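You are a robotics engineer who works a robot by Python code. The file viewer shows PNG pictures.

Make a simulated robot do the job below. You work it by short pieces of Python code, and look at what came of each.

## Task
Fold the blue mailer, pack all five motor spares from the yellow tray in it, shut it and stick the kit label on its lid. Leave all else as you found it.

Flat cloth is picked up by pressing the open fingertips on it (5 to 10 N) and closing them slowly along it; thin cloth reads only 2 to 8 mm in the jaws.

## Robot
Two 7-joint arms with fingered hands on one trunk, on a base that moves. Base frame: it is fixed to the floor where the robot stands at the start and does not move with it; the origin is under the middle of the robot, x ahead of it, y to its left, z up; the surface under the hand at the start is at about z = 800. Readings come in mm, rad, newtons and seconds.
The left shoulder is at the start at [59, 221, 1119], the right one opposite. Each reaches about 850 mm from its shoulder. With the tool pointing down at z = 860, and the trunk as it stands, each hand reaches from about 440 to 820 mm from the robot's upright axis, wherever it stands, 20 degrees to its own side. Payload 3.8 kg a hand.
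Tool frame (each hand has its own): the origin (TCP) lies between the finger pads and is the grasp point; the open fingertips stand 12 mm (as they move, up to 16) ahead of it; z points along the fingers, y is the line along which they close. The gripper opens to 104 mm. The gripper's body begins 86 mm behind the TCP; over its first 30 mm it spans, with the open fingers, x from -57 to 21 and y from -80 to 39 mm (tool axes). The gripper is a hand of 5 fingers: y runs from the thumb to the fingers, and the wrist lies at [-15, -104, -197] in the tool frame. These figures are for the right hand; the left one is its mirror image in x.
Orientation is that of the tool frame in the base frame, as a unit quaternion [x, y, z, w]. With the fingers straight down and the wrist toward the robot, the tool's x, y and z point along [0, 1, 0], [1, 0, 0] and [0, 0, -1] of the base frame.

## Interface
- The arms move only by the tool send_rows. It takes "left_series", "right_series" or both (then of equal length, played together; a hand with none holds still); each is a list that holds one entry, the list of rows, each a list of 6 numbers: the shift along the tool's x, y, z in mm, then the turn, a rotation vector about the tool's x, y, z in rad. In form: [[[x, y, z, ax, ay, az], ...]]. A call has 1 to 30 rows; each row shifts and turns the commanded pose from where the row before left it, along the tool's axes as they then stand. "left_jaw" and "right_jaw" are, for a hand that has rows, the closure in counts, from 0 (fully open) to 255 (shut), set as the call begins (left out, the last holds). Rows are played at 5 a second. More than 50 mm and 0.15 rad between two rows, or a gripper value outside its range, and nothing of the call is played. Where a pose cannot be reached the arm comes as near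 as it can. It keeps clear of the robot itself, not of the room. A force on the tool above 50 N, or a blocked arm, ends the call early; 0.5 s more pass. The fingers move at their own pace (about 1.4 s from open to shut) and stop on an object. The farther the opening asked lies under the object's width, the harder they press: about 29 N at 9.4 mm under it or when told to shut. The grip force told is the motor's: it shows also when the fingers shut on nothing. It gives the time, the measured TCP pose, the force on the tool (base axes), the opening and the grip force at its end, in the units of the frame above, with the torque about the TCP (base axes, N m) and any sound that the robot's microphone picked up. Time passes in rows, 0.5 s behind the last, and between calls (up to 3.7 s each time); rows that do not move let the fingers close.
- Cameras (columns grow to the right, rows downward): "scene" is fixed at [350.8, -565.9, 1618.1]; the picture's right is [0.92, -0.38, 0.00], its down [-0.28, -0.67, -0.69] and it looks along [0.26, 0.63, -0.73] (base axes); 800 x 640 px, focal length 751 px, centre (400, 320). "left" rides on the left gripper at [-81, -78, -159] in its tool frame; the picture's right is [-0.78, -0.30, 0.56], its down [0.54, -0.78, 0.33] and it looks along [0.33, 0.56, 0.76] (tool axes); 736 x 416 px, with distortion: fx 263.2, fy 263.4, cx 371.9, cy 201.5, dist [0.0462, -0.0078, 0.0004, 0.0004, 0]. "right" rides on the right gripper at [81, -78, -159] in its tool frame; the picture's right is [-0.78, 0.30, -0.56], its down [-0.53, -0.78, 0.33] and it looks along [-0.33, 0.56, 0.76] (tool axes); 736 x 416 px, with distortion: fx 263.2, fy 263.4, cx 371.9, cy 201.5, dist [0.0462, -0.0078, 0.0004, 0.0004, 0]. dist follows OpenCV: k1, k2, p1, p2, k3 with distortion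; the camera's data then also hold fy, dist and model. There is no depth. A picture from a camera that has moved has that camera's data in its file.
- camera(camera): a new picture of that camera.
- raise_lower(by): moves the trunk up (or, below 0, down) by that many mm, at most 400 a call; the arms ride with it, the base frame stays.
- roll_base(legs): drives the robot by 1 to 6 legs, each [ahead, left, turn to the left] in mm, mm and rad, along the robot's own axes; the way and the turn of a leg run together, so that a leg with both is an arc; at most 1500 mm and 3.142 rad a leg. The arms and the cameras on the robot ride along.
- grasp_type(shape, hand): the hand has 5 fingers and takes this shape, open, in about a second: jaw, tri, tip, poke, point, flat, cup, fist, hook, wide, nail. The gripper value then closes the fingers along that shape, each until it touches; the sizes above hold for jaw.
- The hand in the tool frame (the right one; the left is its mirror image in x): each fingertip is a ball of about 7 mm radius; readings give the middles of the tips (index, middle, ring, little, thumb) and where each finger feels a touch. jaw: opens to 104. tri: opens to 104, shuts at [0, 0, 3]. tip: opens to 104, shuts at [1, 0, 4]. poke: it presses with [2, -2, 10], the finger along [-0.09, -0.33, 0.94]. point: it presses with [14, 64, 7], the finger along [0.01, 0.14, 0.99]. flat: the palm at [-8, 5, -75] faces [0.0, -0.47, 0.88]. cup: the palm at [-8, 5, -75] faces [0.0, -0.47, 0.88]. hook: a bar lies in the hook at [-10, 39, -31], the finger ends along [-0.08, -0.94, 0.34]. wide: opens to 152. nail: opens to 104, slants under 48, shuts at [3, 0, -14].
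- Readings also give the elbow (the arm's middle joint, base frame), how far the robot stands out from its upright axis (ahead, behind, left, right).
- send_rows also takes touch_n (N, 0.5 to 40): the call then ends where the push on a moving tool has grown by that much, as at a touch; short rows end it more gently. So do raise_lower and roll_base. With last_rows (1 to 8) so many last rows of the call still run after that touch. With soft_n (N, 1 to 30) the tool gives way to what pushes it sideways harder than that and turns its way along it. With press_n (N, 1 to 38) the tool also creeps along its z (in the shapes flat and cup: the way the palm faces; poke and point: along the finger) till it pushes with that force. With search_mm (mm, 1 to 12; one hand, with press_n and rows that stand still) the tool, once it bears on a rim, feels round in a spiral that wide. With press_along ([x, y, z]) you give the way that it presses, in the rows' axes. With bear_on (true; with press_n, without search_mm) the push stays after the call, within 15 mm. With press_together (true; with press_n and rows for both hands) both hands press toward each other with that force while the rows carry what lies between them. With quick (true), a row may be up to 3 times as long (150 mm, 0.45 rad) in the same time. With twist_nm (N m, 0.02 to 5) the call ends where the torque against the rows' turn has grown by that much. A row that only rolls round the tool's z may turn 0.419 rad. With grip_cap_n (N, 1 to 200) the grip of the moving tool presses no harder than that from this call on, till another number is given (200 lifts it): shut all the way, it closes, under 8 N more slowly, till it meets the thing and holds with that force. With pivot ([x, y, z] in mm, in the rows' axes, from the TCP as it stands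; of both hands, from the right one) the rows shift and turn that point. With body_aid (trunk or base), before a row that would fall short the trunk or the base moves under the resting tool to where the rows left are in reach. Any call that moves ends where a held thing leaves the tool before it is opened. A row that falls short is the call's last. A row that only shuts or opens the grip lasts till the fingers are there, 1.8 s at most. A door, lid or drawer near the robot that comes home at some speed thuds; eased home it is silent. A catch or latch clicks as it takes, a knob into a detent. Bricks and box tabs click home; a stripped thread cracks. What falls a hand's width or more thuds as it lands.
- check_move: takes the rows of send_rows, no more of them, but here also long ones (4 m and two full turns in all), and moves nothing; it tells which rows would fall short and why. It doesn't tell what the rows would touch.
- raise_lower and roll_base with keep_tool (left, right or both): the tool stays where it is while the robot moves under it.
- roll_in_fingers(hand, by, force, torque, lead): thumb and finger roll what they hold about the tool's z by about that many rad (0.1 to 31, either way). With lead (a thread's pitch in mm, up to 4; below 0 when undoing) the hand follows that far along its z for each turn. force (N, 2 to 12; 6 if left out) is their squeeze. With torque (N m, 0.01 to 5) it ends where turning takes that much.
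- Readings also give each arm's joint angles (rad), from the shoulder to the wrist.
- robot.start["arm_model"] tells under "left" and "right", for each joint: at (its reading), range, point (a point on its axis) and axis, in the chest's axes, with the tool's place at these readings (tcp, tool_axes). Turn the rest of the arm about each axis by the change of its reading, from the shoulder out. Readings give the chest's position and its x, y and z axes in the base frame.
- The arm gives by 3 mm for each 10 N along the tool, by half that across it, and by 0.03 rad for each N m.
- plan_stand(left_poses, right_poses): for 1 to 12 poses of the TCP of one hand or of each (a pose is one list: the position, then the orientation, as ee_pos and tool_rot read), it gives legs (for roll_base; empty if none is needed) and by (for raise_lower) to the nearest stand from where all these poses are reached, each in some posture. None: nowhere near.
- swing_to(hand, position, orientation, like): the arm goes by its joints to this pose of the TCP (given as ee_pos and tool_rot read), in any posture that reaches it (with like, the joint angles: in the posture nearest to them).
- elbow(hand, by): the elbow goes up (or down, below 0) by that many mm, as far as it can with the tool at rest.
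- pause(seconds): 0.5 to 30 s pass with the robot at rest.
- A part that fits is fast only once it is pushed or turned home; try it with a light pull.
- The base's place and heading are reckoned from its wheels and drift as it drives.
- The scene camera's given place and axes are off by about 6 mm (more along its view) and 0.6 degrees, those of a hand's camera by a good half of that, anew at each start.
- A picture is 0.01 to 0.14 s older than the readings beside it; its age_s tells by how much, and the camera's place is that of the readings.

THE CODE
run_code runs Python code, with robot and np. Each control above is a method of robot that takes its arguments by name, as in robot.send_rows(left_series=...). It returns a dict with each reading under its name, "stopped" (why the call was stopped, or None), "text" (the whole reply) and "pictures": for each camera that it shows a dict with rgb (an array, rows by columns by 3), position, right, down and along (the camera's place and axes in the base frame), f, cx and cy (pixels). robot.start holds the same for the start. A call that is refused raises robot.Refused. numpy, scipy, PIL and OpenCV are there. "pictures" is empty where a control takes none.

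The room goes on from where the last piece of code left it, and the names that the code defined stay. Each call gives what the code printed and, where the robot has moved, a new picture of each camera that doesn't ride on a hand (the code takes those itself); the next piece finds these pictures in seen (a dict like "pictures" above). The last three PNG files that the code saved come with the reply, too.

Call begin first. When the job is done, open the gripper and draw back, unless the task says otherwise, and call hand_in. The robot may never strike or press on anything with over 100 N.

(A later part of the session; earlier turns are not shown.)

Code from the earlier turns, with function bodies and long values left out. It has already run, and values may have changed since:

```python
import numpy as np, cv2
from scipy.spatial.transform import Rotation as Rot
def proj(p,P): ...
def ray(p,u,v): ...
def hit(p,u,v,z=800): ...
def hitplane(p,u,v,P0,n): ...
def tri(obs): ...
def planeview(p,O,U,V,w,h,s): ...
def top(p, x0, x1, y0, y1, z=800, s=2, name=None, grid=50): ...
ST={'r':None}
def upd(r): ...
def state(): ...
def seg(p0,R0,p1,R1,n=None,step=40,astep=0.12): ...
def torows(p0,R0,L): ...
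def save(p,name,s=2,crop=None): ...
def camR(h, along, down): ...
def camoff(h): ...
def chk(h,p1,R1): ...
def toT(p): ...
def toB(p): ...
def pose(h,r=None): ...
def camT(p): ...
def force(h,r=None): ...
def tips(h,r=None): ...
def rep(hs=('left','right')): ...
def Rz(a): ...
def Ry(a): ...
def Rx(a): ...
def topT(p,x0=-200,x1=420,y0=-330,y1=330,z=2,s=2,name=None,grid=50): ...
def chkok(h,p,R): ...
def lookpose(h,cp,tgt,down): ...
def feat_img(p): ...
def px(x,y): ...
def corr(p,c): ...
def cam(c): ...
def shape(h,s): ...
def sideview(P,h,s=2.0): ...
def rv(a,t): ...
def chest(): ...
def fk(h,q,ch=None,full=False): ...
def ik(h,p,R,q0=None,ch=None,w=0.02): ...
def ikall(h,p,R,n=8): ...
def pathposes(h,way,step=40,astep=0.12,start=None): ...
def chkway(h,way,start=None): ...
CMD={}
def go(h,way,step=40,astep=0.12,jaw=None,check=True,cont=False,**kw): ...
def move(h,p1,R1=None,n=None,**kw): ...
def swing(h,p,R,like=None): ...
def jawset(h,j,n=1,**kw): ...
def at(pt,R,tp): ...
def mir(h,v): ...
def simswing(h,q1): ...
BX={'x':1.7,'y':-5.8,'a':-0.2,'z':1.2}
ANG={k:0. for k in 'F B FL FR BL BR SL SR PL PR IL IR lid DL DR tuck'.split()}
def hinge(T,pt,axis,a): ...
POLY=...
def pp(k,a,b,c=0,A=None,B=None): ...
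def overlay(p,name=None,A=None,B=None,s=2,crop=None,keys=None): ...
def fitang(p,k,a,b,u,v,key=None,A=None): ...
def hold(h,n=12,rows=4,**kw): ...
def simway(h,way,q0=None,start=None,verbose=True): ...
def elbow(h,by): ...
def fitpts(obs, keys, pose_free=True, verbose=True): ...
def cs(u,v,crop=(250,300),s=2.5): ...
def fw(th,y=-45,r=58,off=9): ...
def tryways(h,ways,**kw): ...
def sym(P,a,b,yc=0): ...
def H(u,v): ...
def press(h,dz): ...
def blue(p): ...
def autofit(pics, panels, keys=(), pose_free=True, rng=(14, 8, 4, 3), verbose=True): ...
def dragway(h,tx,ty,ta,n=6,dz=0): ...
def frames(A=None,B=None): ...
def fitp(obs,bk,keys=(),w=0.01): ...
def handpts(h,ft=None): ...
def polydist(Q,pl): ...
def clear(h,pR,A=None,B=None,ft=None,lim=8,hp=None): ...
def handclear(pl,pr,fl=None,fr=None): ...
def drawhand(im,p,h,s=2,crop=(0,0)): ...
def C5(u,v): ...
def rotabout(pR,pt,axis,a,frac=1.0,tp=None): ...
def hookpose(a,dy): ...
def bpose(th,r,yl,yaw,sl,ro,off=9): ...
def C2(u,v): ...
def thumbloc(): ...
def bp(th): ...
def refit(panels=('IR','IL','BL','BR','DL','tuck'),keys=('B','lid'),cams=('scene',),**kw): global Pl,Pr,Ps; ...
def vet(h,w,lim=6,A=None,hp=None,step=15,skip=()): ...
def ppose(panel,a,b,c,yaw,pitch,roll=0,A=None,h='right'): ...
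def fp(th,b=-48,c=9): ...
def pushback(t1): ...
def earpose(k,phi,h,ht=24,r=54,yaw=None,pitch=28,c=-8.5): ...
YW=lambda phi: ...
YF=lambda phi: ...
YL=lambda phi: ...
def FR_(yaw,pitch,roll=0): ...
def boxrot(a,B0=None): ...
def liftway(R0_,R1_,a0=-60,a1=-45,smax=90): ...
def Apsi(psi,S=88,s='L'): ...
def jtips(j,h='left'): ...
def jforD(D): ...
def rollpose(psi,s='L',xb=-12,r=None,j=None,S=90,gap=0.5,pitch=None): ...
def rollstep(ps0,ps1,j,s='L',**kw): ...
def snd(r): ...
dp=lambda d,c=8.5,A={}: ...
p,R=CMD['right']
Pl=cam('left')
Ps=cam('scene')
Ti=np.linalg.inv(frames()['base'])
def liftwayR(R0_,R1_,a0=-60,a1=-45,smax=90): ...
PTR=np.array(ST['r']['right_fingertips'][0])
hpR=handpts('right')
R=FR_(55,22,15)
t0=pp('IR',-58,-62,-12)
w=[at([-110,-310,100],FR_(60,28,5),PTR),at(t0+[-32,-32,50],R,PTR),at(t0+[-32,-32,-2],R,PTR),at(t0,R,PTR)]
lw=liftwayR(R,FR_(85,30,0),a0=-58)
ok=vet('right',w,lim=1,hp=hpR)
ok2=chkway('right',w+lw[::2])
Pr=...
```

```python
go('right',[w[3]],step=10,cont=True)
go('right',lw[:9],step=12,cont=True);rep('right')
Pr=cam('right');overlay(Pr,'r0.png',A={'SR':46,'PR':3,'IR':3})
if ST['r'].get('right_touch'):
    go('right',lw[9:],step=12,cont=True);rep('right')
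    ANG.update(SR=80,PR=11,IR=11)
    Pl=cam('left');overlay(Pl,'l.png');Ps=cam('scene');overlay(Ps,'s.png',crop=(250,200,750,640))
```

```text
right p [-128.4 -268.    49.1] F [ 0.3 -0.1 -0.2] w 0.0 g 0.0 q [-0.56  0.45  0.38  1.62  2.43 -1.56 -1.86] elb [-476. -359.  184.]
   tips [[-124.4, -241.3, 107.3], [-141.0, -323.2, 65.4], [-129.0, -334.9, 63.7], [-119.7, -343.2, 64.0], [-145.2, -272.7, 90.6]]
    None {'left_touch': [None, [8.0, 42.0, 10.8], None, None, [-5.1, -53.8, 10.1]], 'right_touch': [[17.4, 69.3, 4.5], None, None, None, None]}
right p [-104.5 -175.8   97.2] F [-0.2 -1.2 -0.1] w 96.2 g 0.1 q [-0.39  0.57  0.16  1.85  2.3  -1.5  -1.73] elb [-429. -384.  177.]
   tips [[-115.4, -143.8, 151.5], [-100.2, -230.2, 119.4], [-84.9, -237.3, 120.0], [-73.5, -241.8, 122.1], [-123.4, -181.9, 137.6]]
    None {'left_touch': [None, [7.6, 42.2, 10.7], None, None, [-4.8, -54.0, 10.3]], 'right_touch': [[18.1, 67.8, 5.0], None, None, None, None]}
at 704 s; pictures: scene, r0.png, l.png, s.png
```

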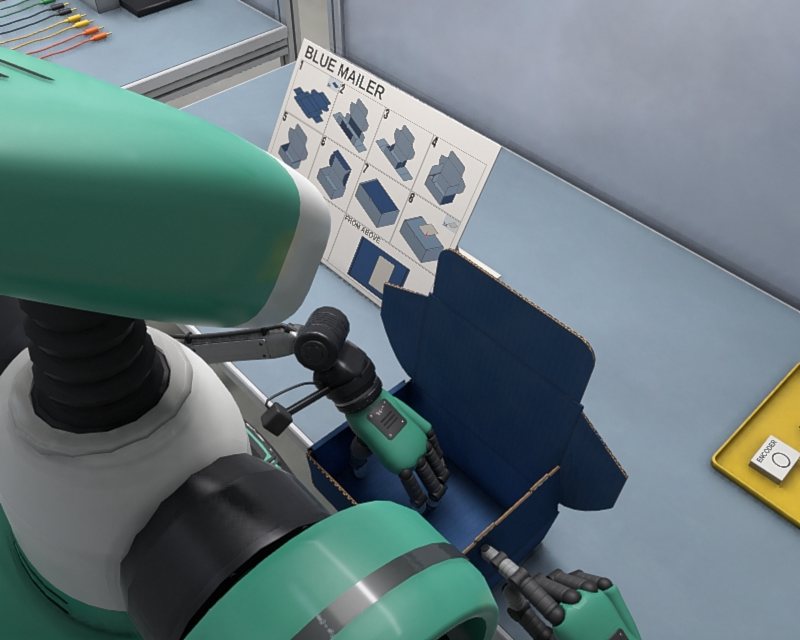

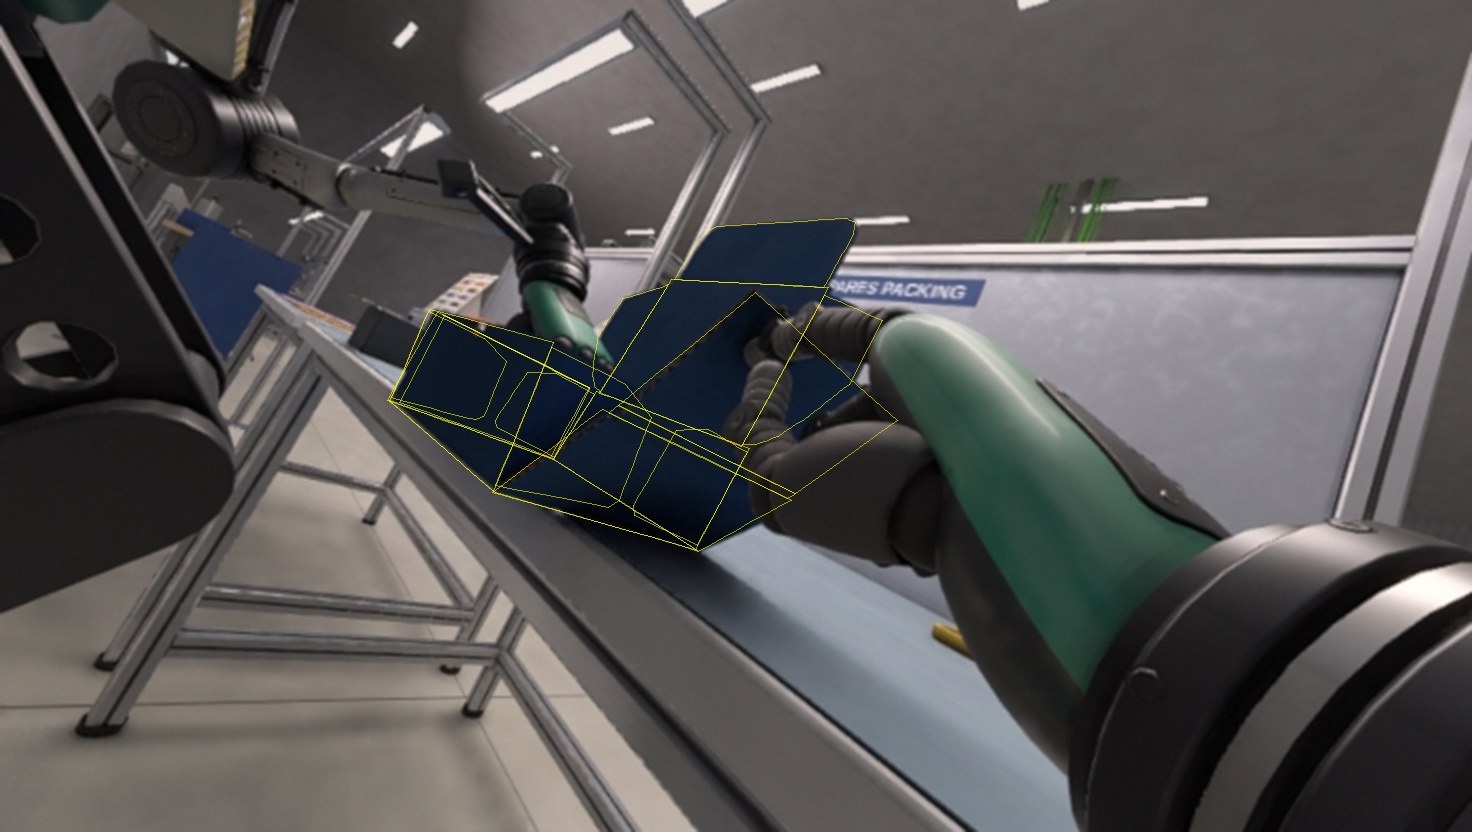

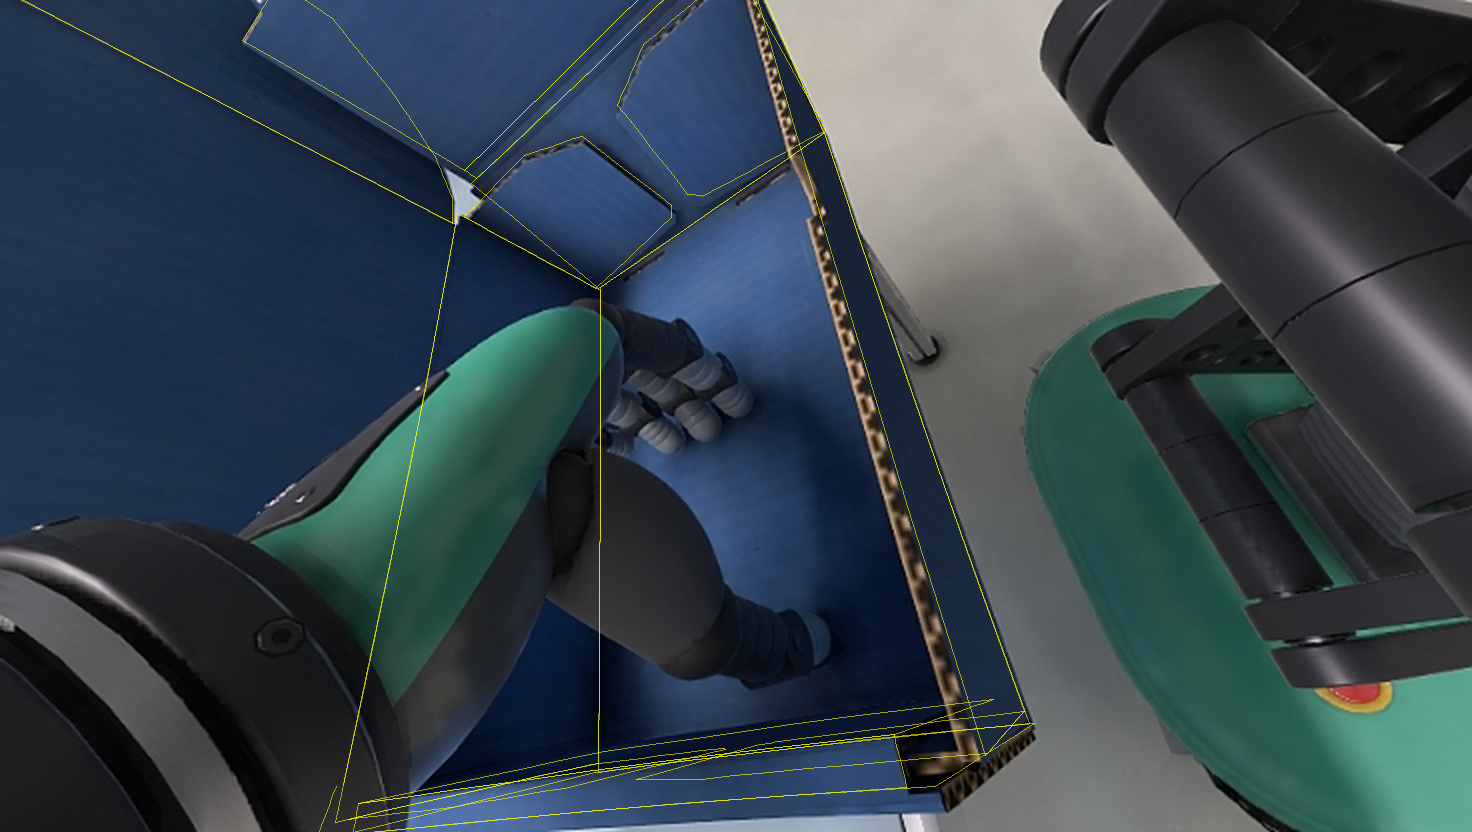

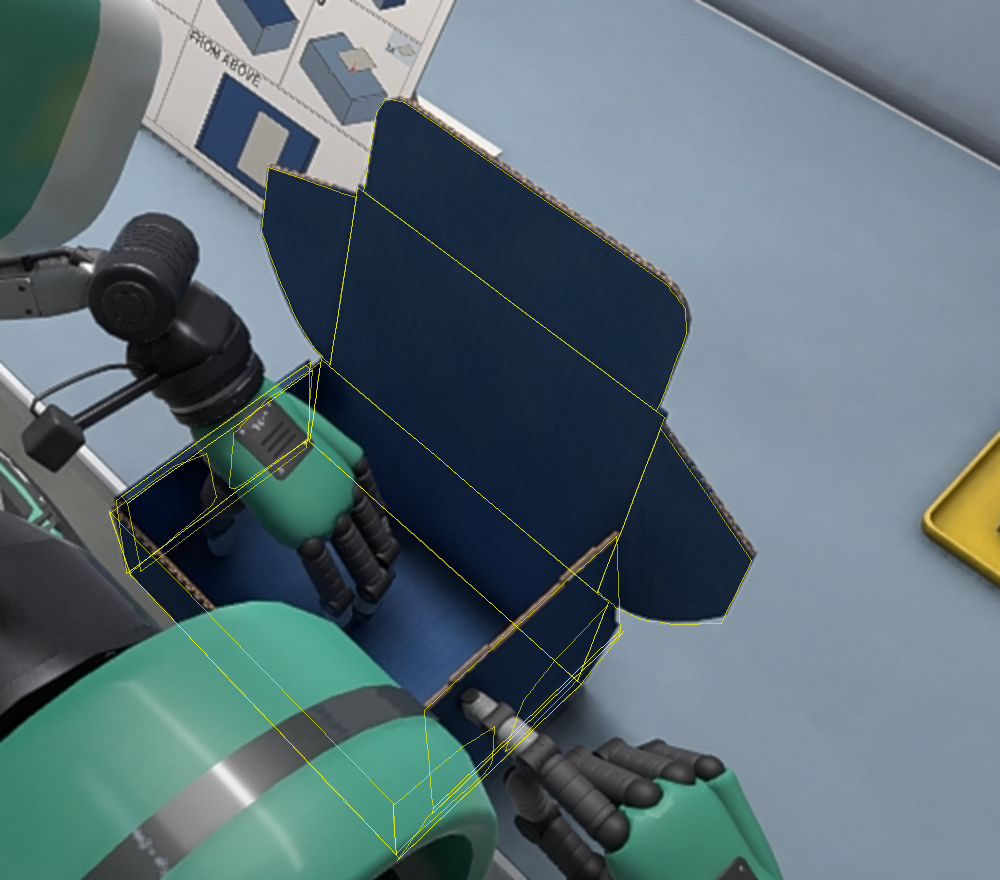

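```python
w=[at(pp('IR',-42,-60,-8.5,A=Apsi(ps,86,'R')),FR_(87,30+ps*0.3,0),PTR) for ps in(20,30,40,50)]
print(handclear(pose('left'),w[-1]))
go('right',w,step=12,cont=True)
go('right',w[::-1][1:]+[lw[-1],(lw[-1][0]+[0,-45,-5],lw[-1][1]),(lw[-1][0]+[10,-130,0],FR_(90,35))],step=25,cont=True)
shape('right','jaw');jawset('right',78,1,grip_cap_n=200)
ANG.update(SR=60,PR=10,IR=10)
for psi in(45,90,120,135,150,180):
    pR,j,A=rollpose(psi,'R');hp_=handpts('right',jtips(j,'right'))
    print(psi,pR[0].round(),'j',round(j),{k:v for k,v in clear('right',pR,A=A,lim=4,hp=hp_).items() if 'FR' not in k},np.round(ik('right',*pR)[1:],2),handclear(pose('left'),pR,fr=jtips(j,'right')),clear('left',pose('left'),A=A,lim=15).get('idx-IR'))
p45,j45,_=rollpose(45,'R')
print(chkway('right',[(p45[0]+[0,-150,12],p45[1])]+[rollpose(ps,'R')[0] for ps in range(45,181,15)]))
go('right',[(p45[0]+[0,-150,12],p45[1]),(p45[0]+[0,-110,10],p45[1])],jaw=78)
go('right',[(p45[0]+[0,-40,10],p45[1]),p45],step=12,cont=True);rep()
Pr=cam('right');Ps=cam('scene');ANG.update(Apsi(45,90,'R'))
overlay(Pr,'r.png');overlay(Ps,'s.png',crop=(250,200,750,640))
```

```text
89
45 [ -82. -125.   99.] j 75 {'thb-SR': 0, 'mid-IR': -1, 'idx-IR': 0} [0.04 0.53] 87 None
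90 [ -82. -111.   78.] j 93 {'thb-SR': -1, 'mid-IR': -1, 'idx-IR': 0, 'ring-IR': 4} [0.02 0.42] 50 None
120 [ -82. -111.   58.] j 119 {'thb-SR': -1, 'mid-IR': 0, 'idx-IR': -1, 'ring-IR': 3} [0.03 0.36] 37 None
135 [ -82. -115.   49.] j 143 {'thb-SR': -1, 'mid-IR': 0, 'idx-IR': -1, 'ring-IR': 3} [0.03 0.35] 36 None
150 [ -82. -120.   41.] j 170 {'thb-SR': -1, 'mid-IR': 0, 'idx-IR': 0, 'ring-IR': 3} [0.03 0.36] 43 None
180 [ -83. -131.   35.] j 234 {'thb-SR': -3, 'idx-PR': 4, 'lit-PR': 0, 'mid-IR': -1, 'idx-IR': 0, 'thb-IR': 3, 'ring-IR': 0, 'lit-IR': 0} [0.03 0.35] 61 None
(True, 'every row is in reach')
left p [-80.4  30.7  14. ] F [-0.8  2.4 22.4] w 73.1 g 0.6 q [ 0.09  0.61 -0.61  2.21  0.85 -1.24 -0.57] elb [-311.  370.  157.]
   tips [[-78.6, -13.7, 10.0], [-62.0, -9.2, 10.8], [-45.5, -8.6, 15.0], [-29.8, -8.3, 28.3], [-90.1, 78.2, 10.2]]
right p [ -82.4 -123.9   97.9] F [-0.4 -3.5  1.8] w 72.0 g 0.0 q [-0.23  0.54 -0.    1.83  2.22 -1.44 -1.68] elb [-393. -375.  160.]
   tips [[-88.6, -98.7, 133.8], [-71.4, -98.7, 133.0], [-55.8, -102.9, 135.9], [-40.5, -113.5, 142.6], [-82.6, -143.5, 58.5]]
    None {'left_touch': [None, [7.6, 41.3, 10.9], None, None, [-4.6, -54.1, 9.9]], 'right_touch': [None, [-11.3, 43.8, 12.5], None, None, [0.2, -41.7, 9.1]]}
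at 714 s; pictures: scene, r.png, s.png
```

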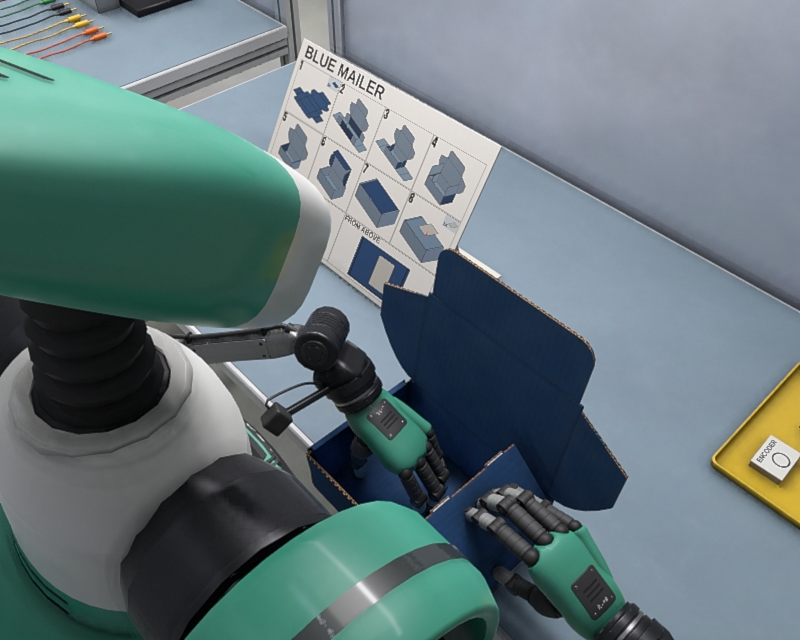

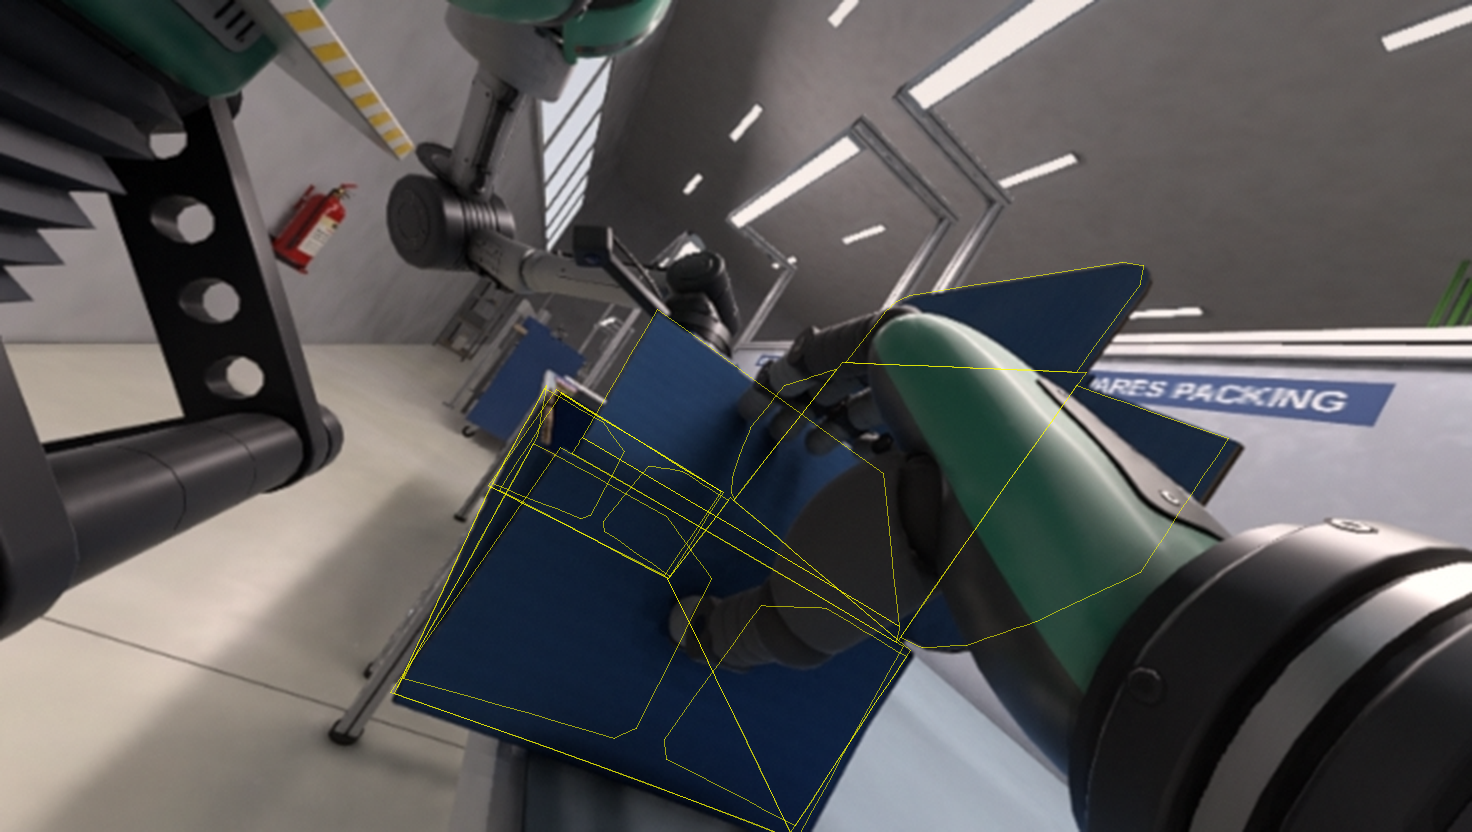

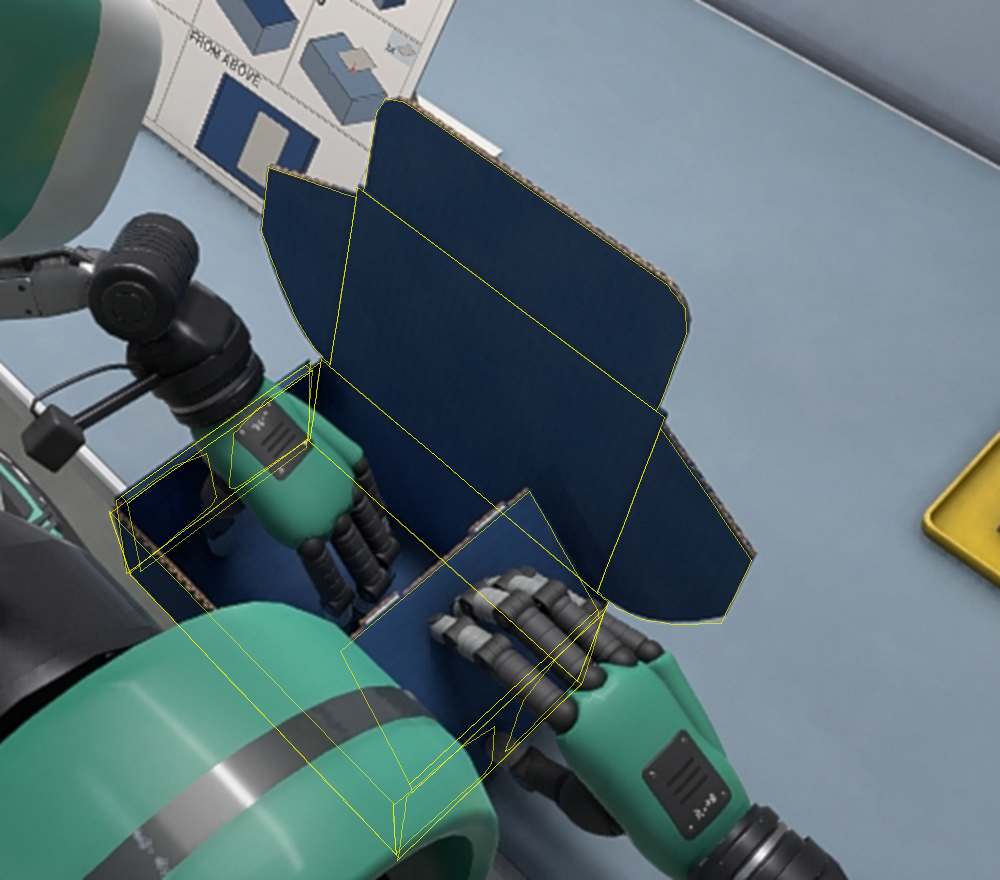

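```python
for a_,b_,j in[(45,75,78),(75,90,91),(90,105,103),(105,120,118)]: r=rollstep(a_,b_,j,'R')
Pl=cam('left');overlay(Pl,'l0.png',A=Apsi(120,90,'R'))
if np.linalg.norm(force('right'))<10:
    for a_,b_,j in[(120,135,143),(135,150,170),(150,163,198)]: r=rollstep(a_,b_,j,'R')
    p=rollpose(175,'R',j=215)[0]
    r=go('right',[(p[0]+[0,0,2],p[1],6)],cont=True,jaw=255,check=False);rep('right');print(snd(r))
    Pl=cam('left');save(Pl,'l.png',4,(180,0,460,220));Pr=cam('right');save(Pr,'r.png')
```

```text
75 F [ 0.6 -2.8  1.4] w 73.0 g 5.2 [True, True, False, False, True] []
90 F [ 0.4 -3.4  2.6] w 66.1 g 3.4 [True, True, False, False, True] []
105 F [-0.3 -3.9  4.5] w 61.6 g 2.9 [True, True, False, False, True] []
120 F [-1.3 -5.7  5.6] w 56.6 g 5.4 [True, True, False, False, True] []
135 F [ 0.6 -1.6  3.2] w 50.7 g 4.9 [True, True, True, False, True] []
150 F [-0.4 -3.2  3.6] w 41.1 g 10.9 [True, True, False, False, True] []
163 F [ 1.  -7.7  4.2] w 26.9 g 20.8 [True, True, False, False, True] []
right p [ -82.2 -128.7   38.2] F [1.8 1.7 3.2] w 20.9 g 28.6 q [-0.1   0.86 -0.26  2.17  1.48 -1.17 -1.1 ] elb [-351. -442.  208.]
   tips [[-88.1, -110.7, 38.2], [-71.1, -111.0, 39.2], [-53.8, -112.1, 42.2], [-39.2, -114.9, 54.6], [-81.6, -141.4, 34.8]]
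    None {'left_touch': [None, [8.4, 42.9, 10.8], None, None, [-3.7, -54.4, 10.0]], 'right_touch': [[6.3, 12.5, 2.9], [-11.4, 13.0, 2.9], [-28.1, 12.9, 0.1], [-42.6, 12.1, -11.5], [0.2, -8.9, 2.4]]}
({}, [])
at 725 s; pictures: scene, l0.png, l.png, r.png
```

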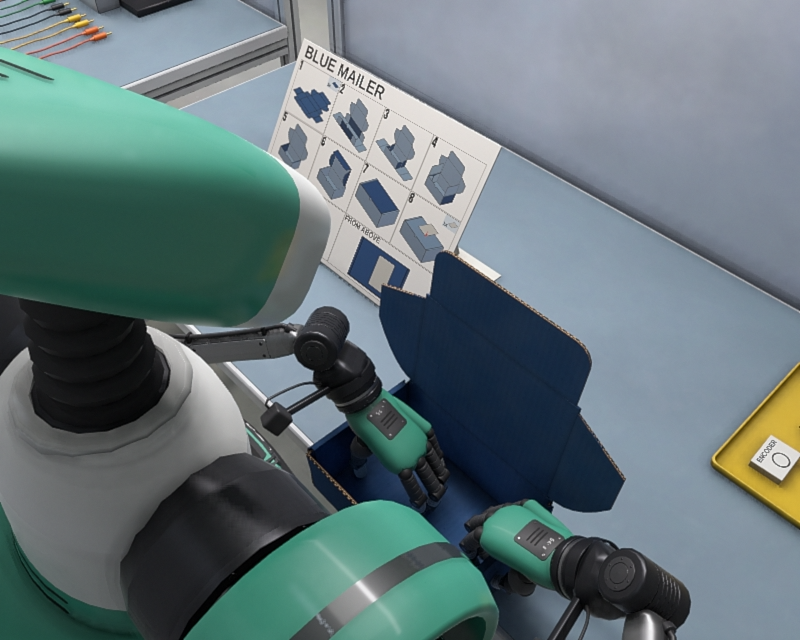

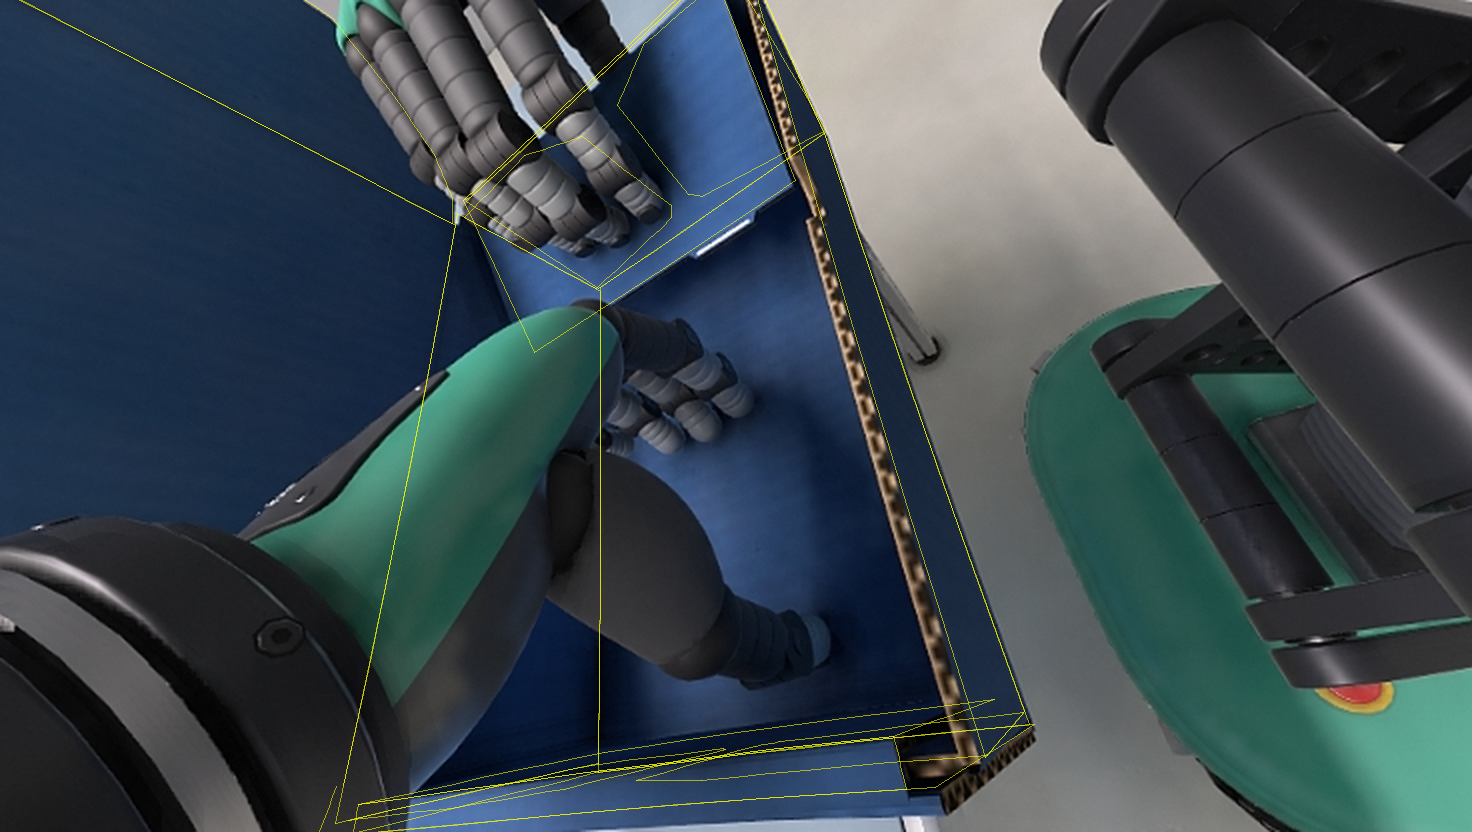

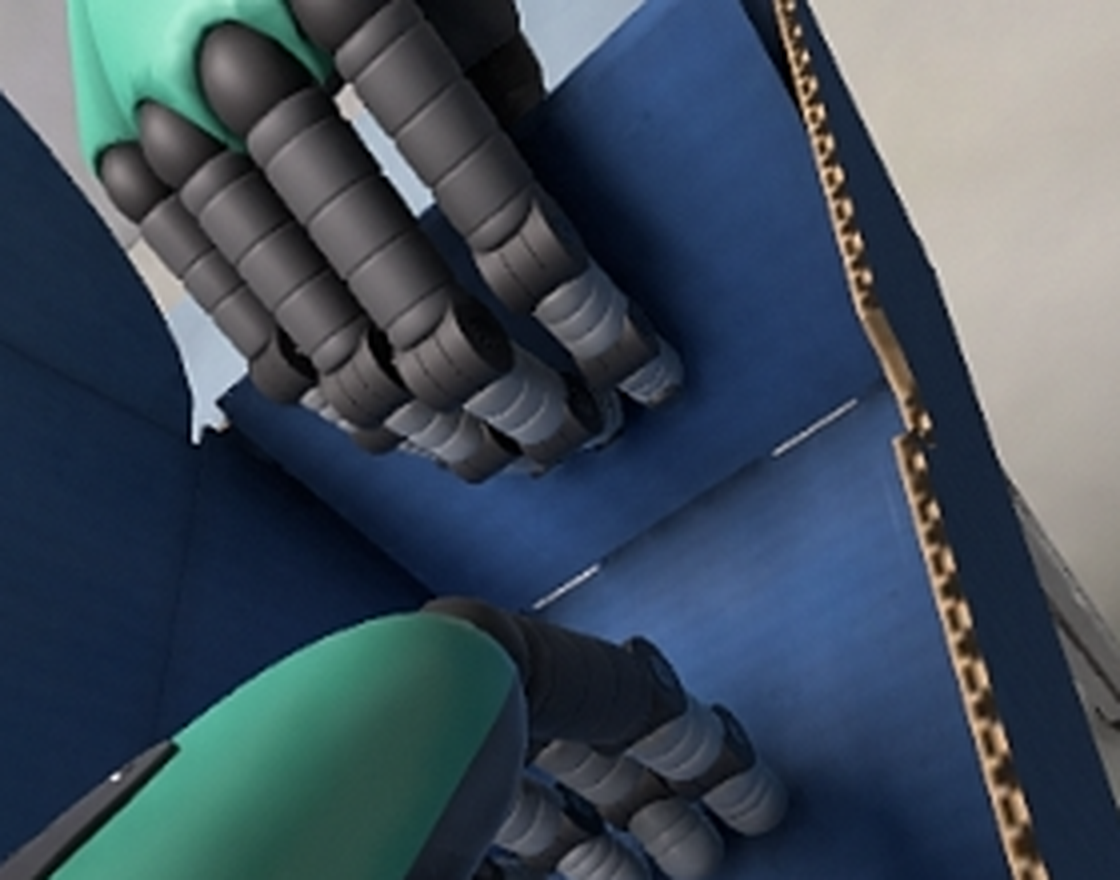

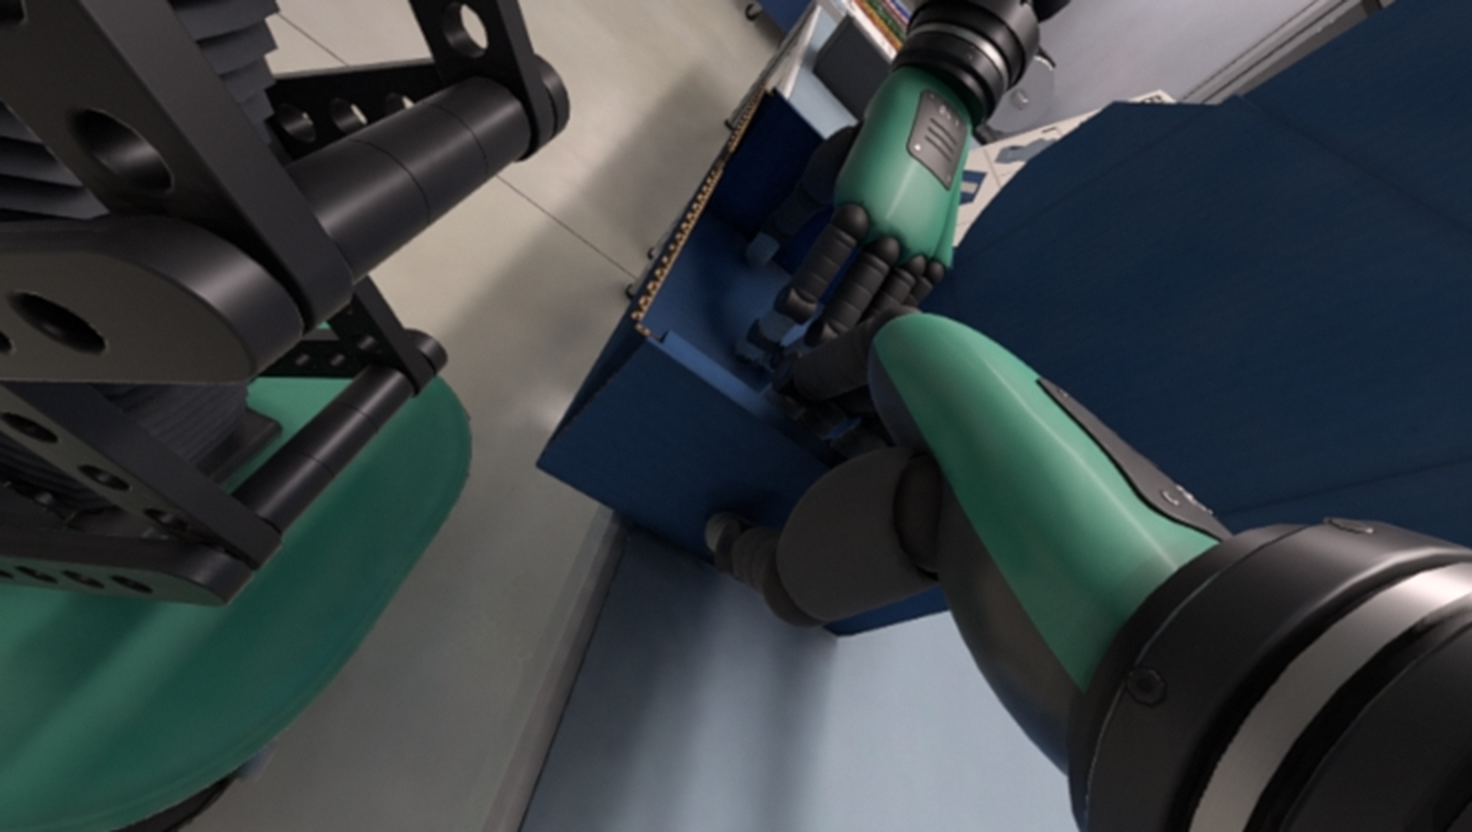

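```python
R=FR_(BX['a']+90,82);pt=pp('base',-12,-114,19)
jawset('right',190,2)
r=go('right',[(pt,R)],step=5,cont=True,check=False);rep('right')
r=go('right',[(pt+[0,-3,0],R,6),(pt+[0,-3,0],R,5)],cont=True,jaw=255,check=False);rep('right');print(snd(r))
r=upd(robot.pause(seconds=1));print(snd(r),r['right_width'])
Pl=cam('left');save(Pl,'l.png',4,(180,0,460,220))
```

```text
right p [ -82.  -125.3   21. ] F [-0.2  1.9  4.2] w 28.2 g 0.0 q [-0.05  0.85 -0.34  2.16  1.37 -1.18 -1.04] elb [-348. -436.  205.]
   tips [[-88.8, -106.3, 20.7], [-71.5, -107.2, 20.9], [-55.3, -106.6, 24.5], [-39.2, -107.9, 36.5], [-82.5, -142.5, 17.7]]
    None {'left_touch': [None, [8.0, 43.0, 10.5], None, None, [-3.8, -53.2, 9.9]], 'right_touch': [[6.8, 11.9, 4.6], [-9.5, 12.0, 3.1], None, None, [-0.6, -12.2, 2.0]]}
right p [ -81.8 -130.    18.8] F [-1.4 -3.8  1.5] w 13.1 g 28.5 q [-0.06  0.85 -0.33  2.16  1.38 -1.18 -1.06] elb [-347. -436.  203.]
   tips [[-86.8, -119.8, 17.8], [-71.6, -119.9, 17.9], [-54.2, -119.3, 21.4], [-38.8, -119.8, 32.8], [-82.2, -138.4, 17.9]]
    None {'left_touch': [[-9.4, 47.9, 11.0], [7.4, 40.5, 11.3], None, None, [-3.3, -55.1, 10.4]], 'right_touch': [[5.2, 6.0, 2.1], [-9.4, 4.8, 0.4], [-26.7, 6.4, -2.4], [-43.0, 6.9, -13.1], [0.3, -3.9, 2.2]], 'heard': 'click, click'}
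({'heard': 'click, click'}, ['heard: click, click'])
({}, []) 12.7
at 731 s; pictures: scene, l.png
```

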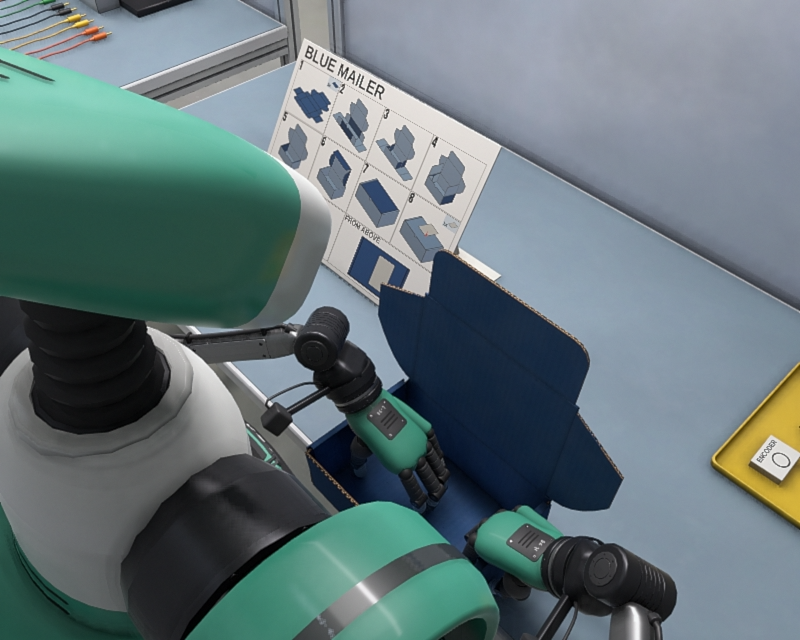

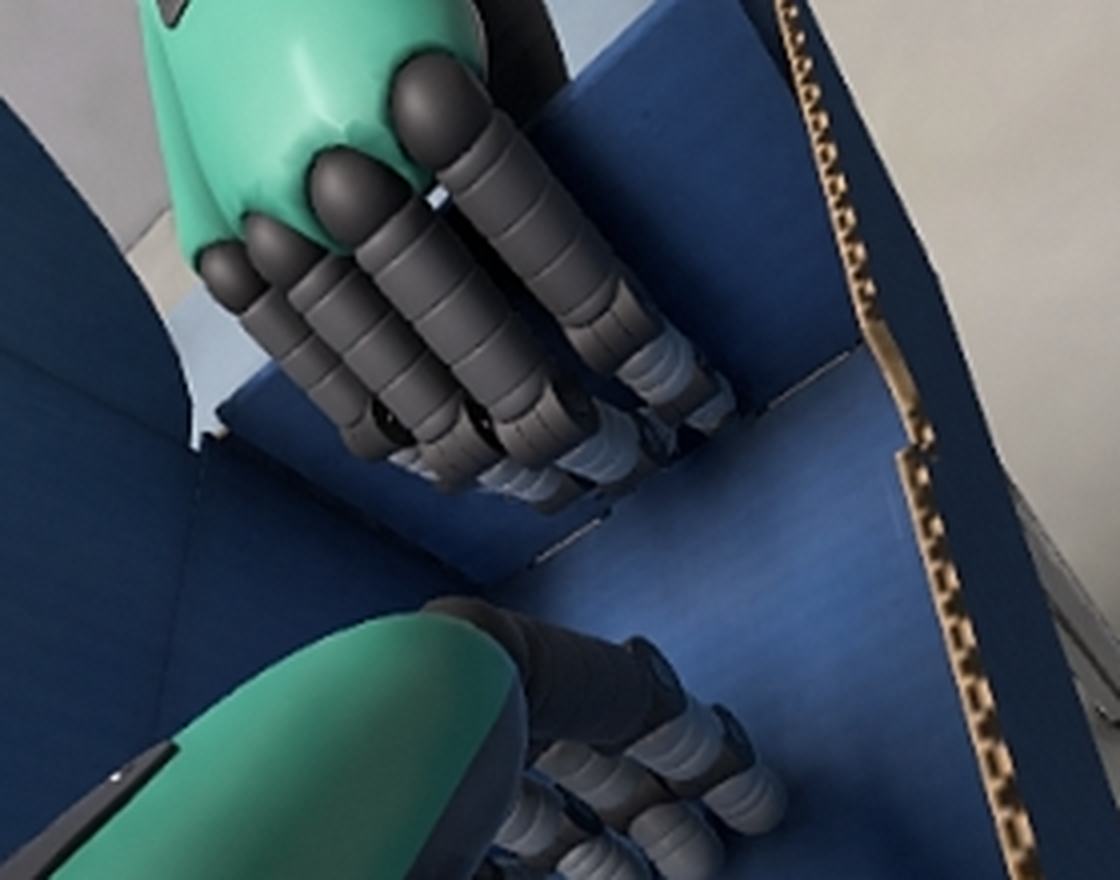

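```python
ANG.update(Apsi(180,90,'R'));ANG.update(FR=90,BR=90)
pl,Rl=pose('left')
w=[(pl+[0,0,30],Rl),(np.array([-88,35,105]),Rl),(np.array([-95,150,135]),FR_(-90,65)),(np.array([-100,260,130]),FR_(-90,55))]
ok=vet('left',w,lim=5,hp=handpts('left'),skip=('base','table'));print(ok)
if ok:
    go('left',w,step=35)
    p,R=pose('right');print(force('right'))
    go('right',[(p+[20,2,0.5],R),(p+[62,6,0.5],R)],step=10);rep('right')
    jawset('right',150,3)
    p,R=pose('right');go('right',[(p+[0,-5,60],R),(p+[-10,-40,115],FR_(89,70))],step=20)
    BX['x']+=62;BX['y']+=6
    Pr=cam('right');Pl=cam('left');Ps=cam('scene')
    autofit([Ps,Pl,Pr],['SL','SR','DL','DR','tuck','F'],['B','F'],rng=(14,8,4,3))
    overlay(Pr,'r.png');overlay(Pl,'l.png');overlay(Ps,'s.png',crop=(250,200,750,640))
```

```text
True
[1.2 0.4 5.3]
right p [ -18.3 -123.5   19.1] F [-2.3 -0.7  3.6] w 9.8 g 28.7 q [ 0.19  0.73 -0.42  1.95  1.39 -1.27 -1.08] elb [-297. -411.  187.]
   tips [[-26.7, -112.5, 16.8], [-11.0, -113.8, 19.2], [8.4, -115.0, 21.5], [23.0, -116.3, 32.1], [-20.5, -131.6, 16.7]]
    None {'right_touch': [[9.2, 5.4, 3.1], [-6.1, 4.9, 0.4], [-27.2, 4.2, -2.4], [-40.0, 3.7, -12.7], [2.1, -4.3, 2.5]]}
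{'x': 3.2, 'y': -6.9, 'a': -5.1, 'z': 1.2, 'p': 0.0, 'r': 0.0} {'B': 86.0, 'F': 83.4} n [251, 220, 166] med 0.97
at 742 s; pictures: scene, r.png, l.png, s.png
```

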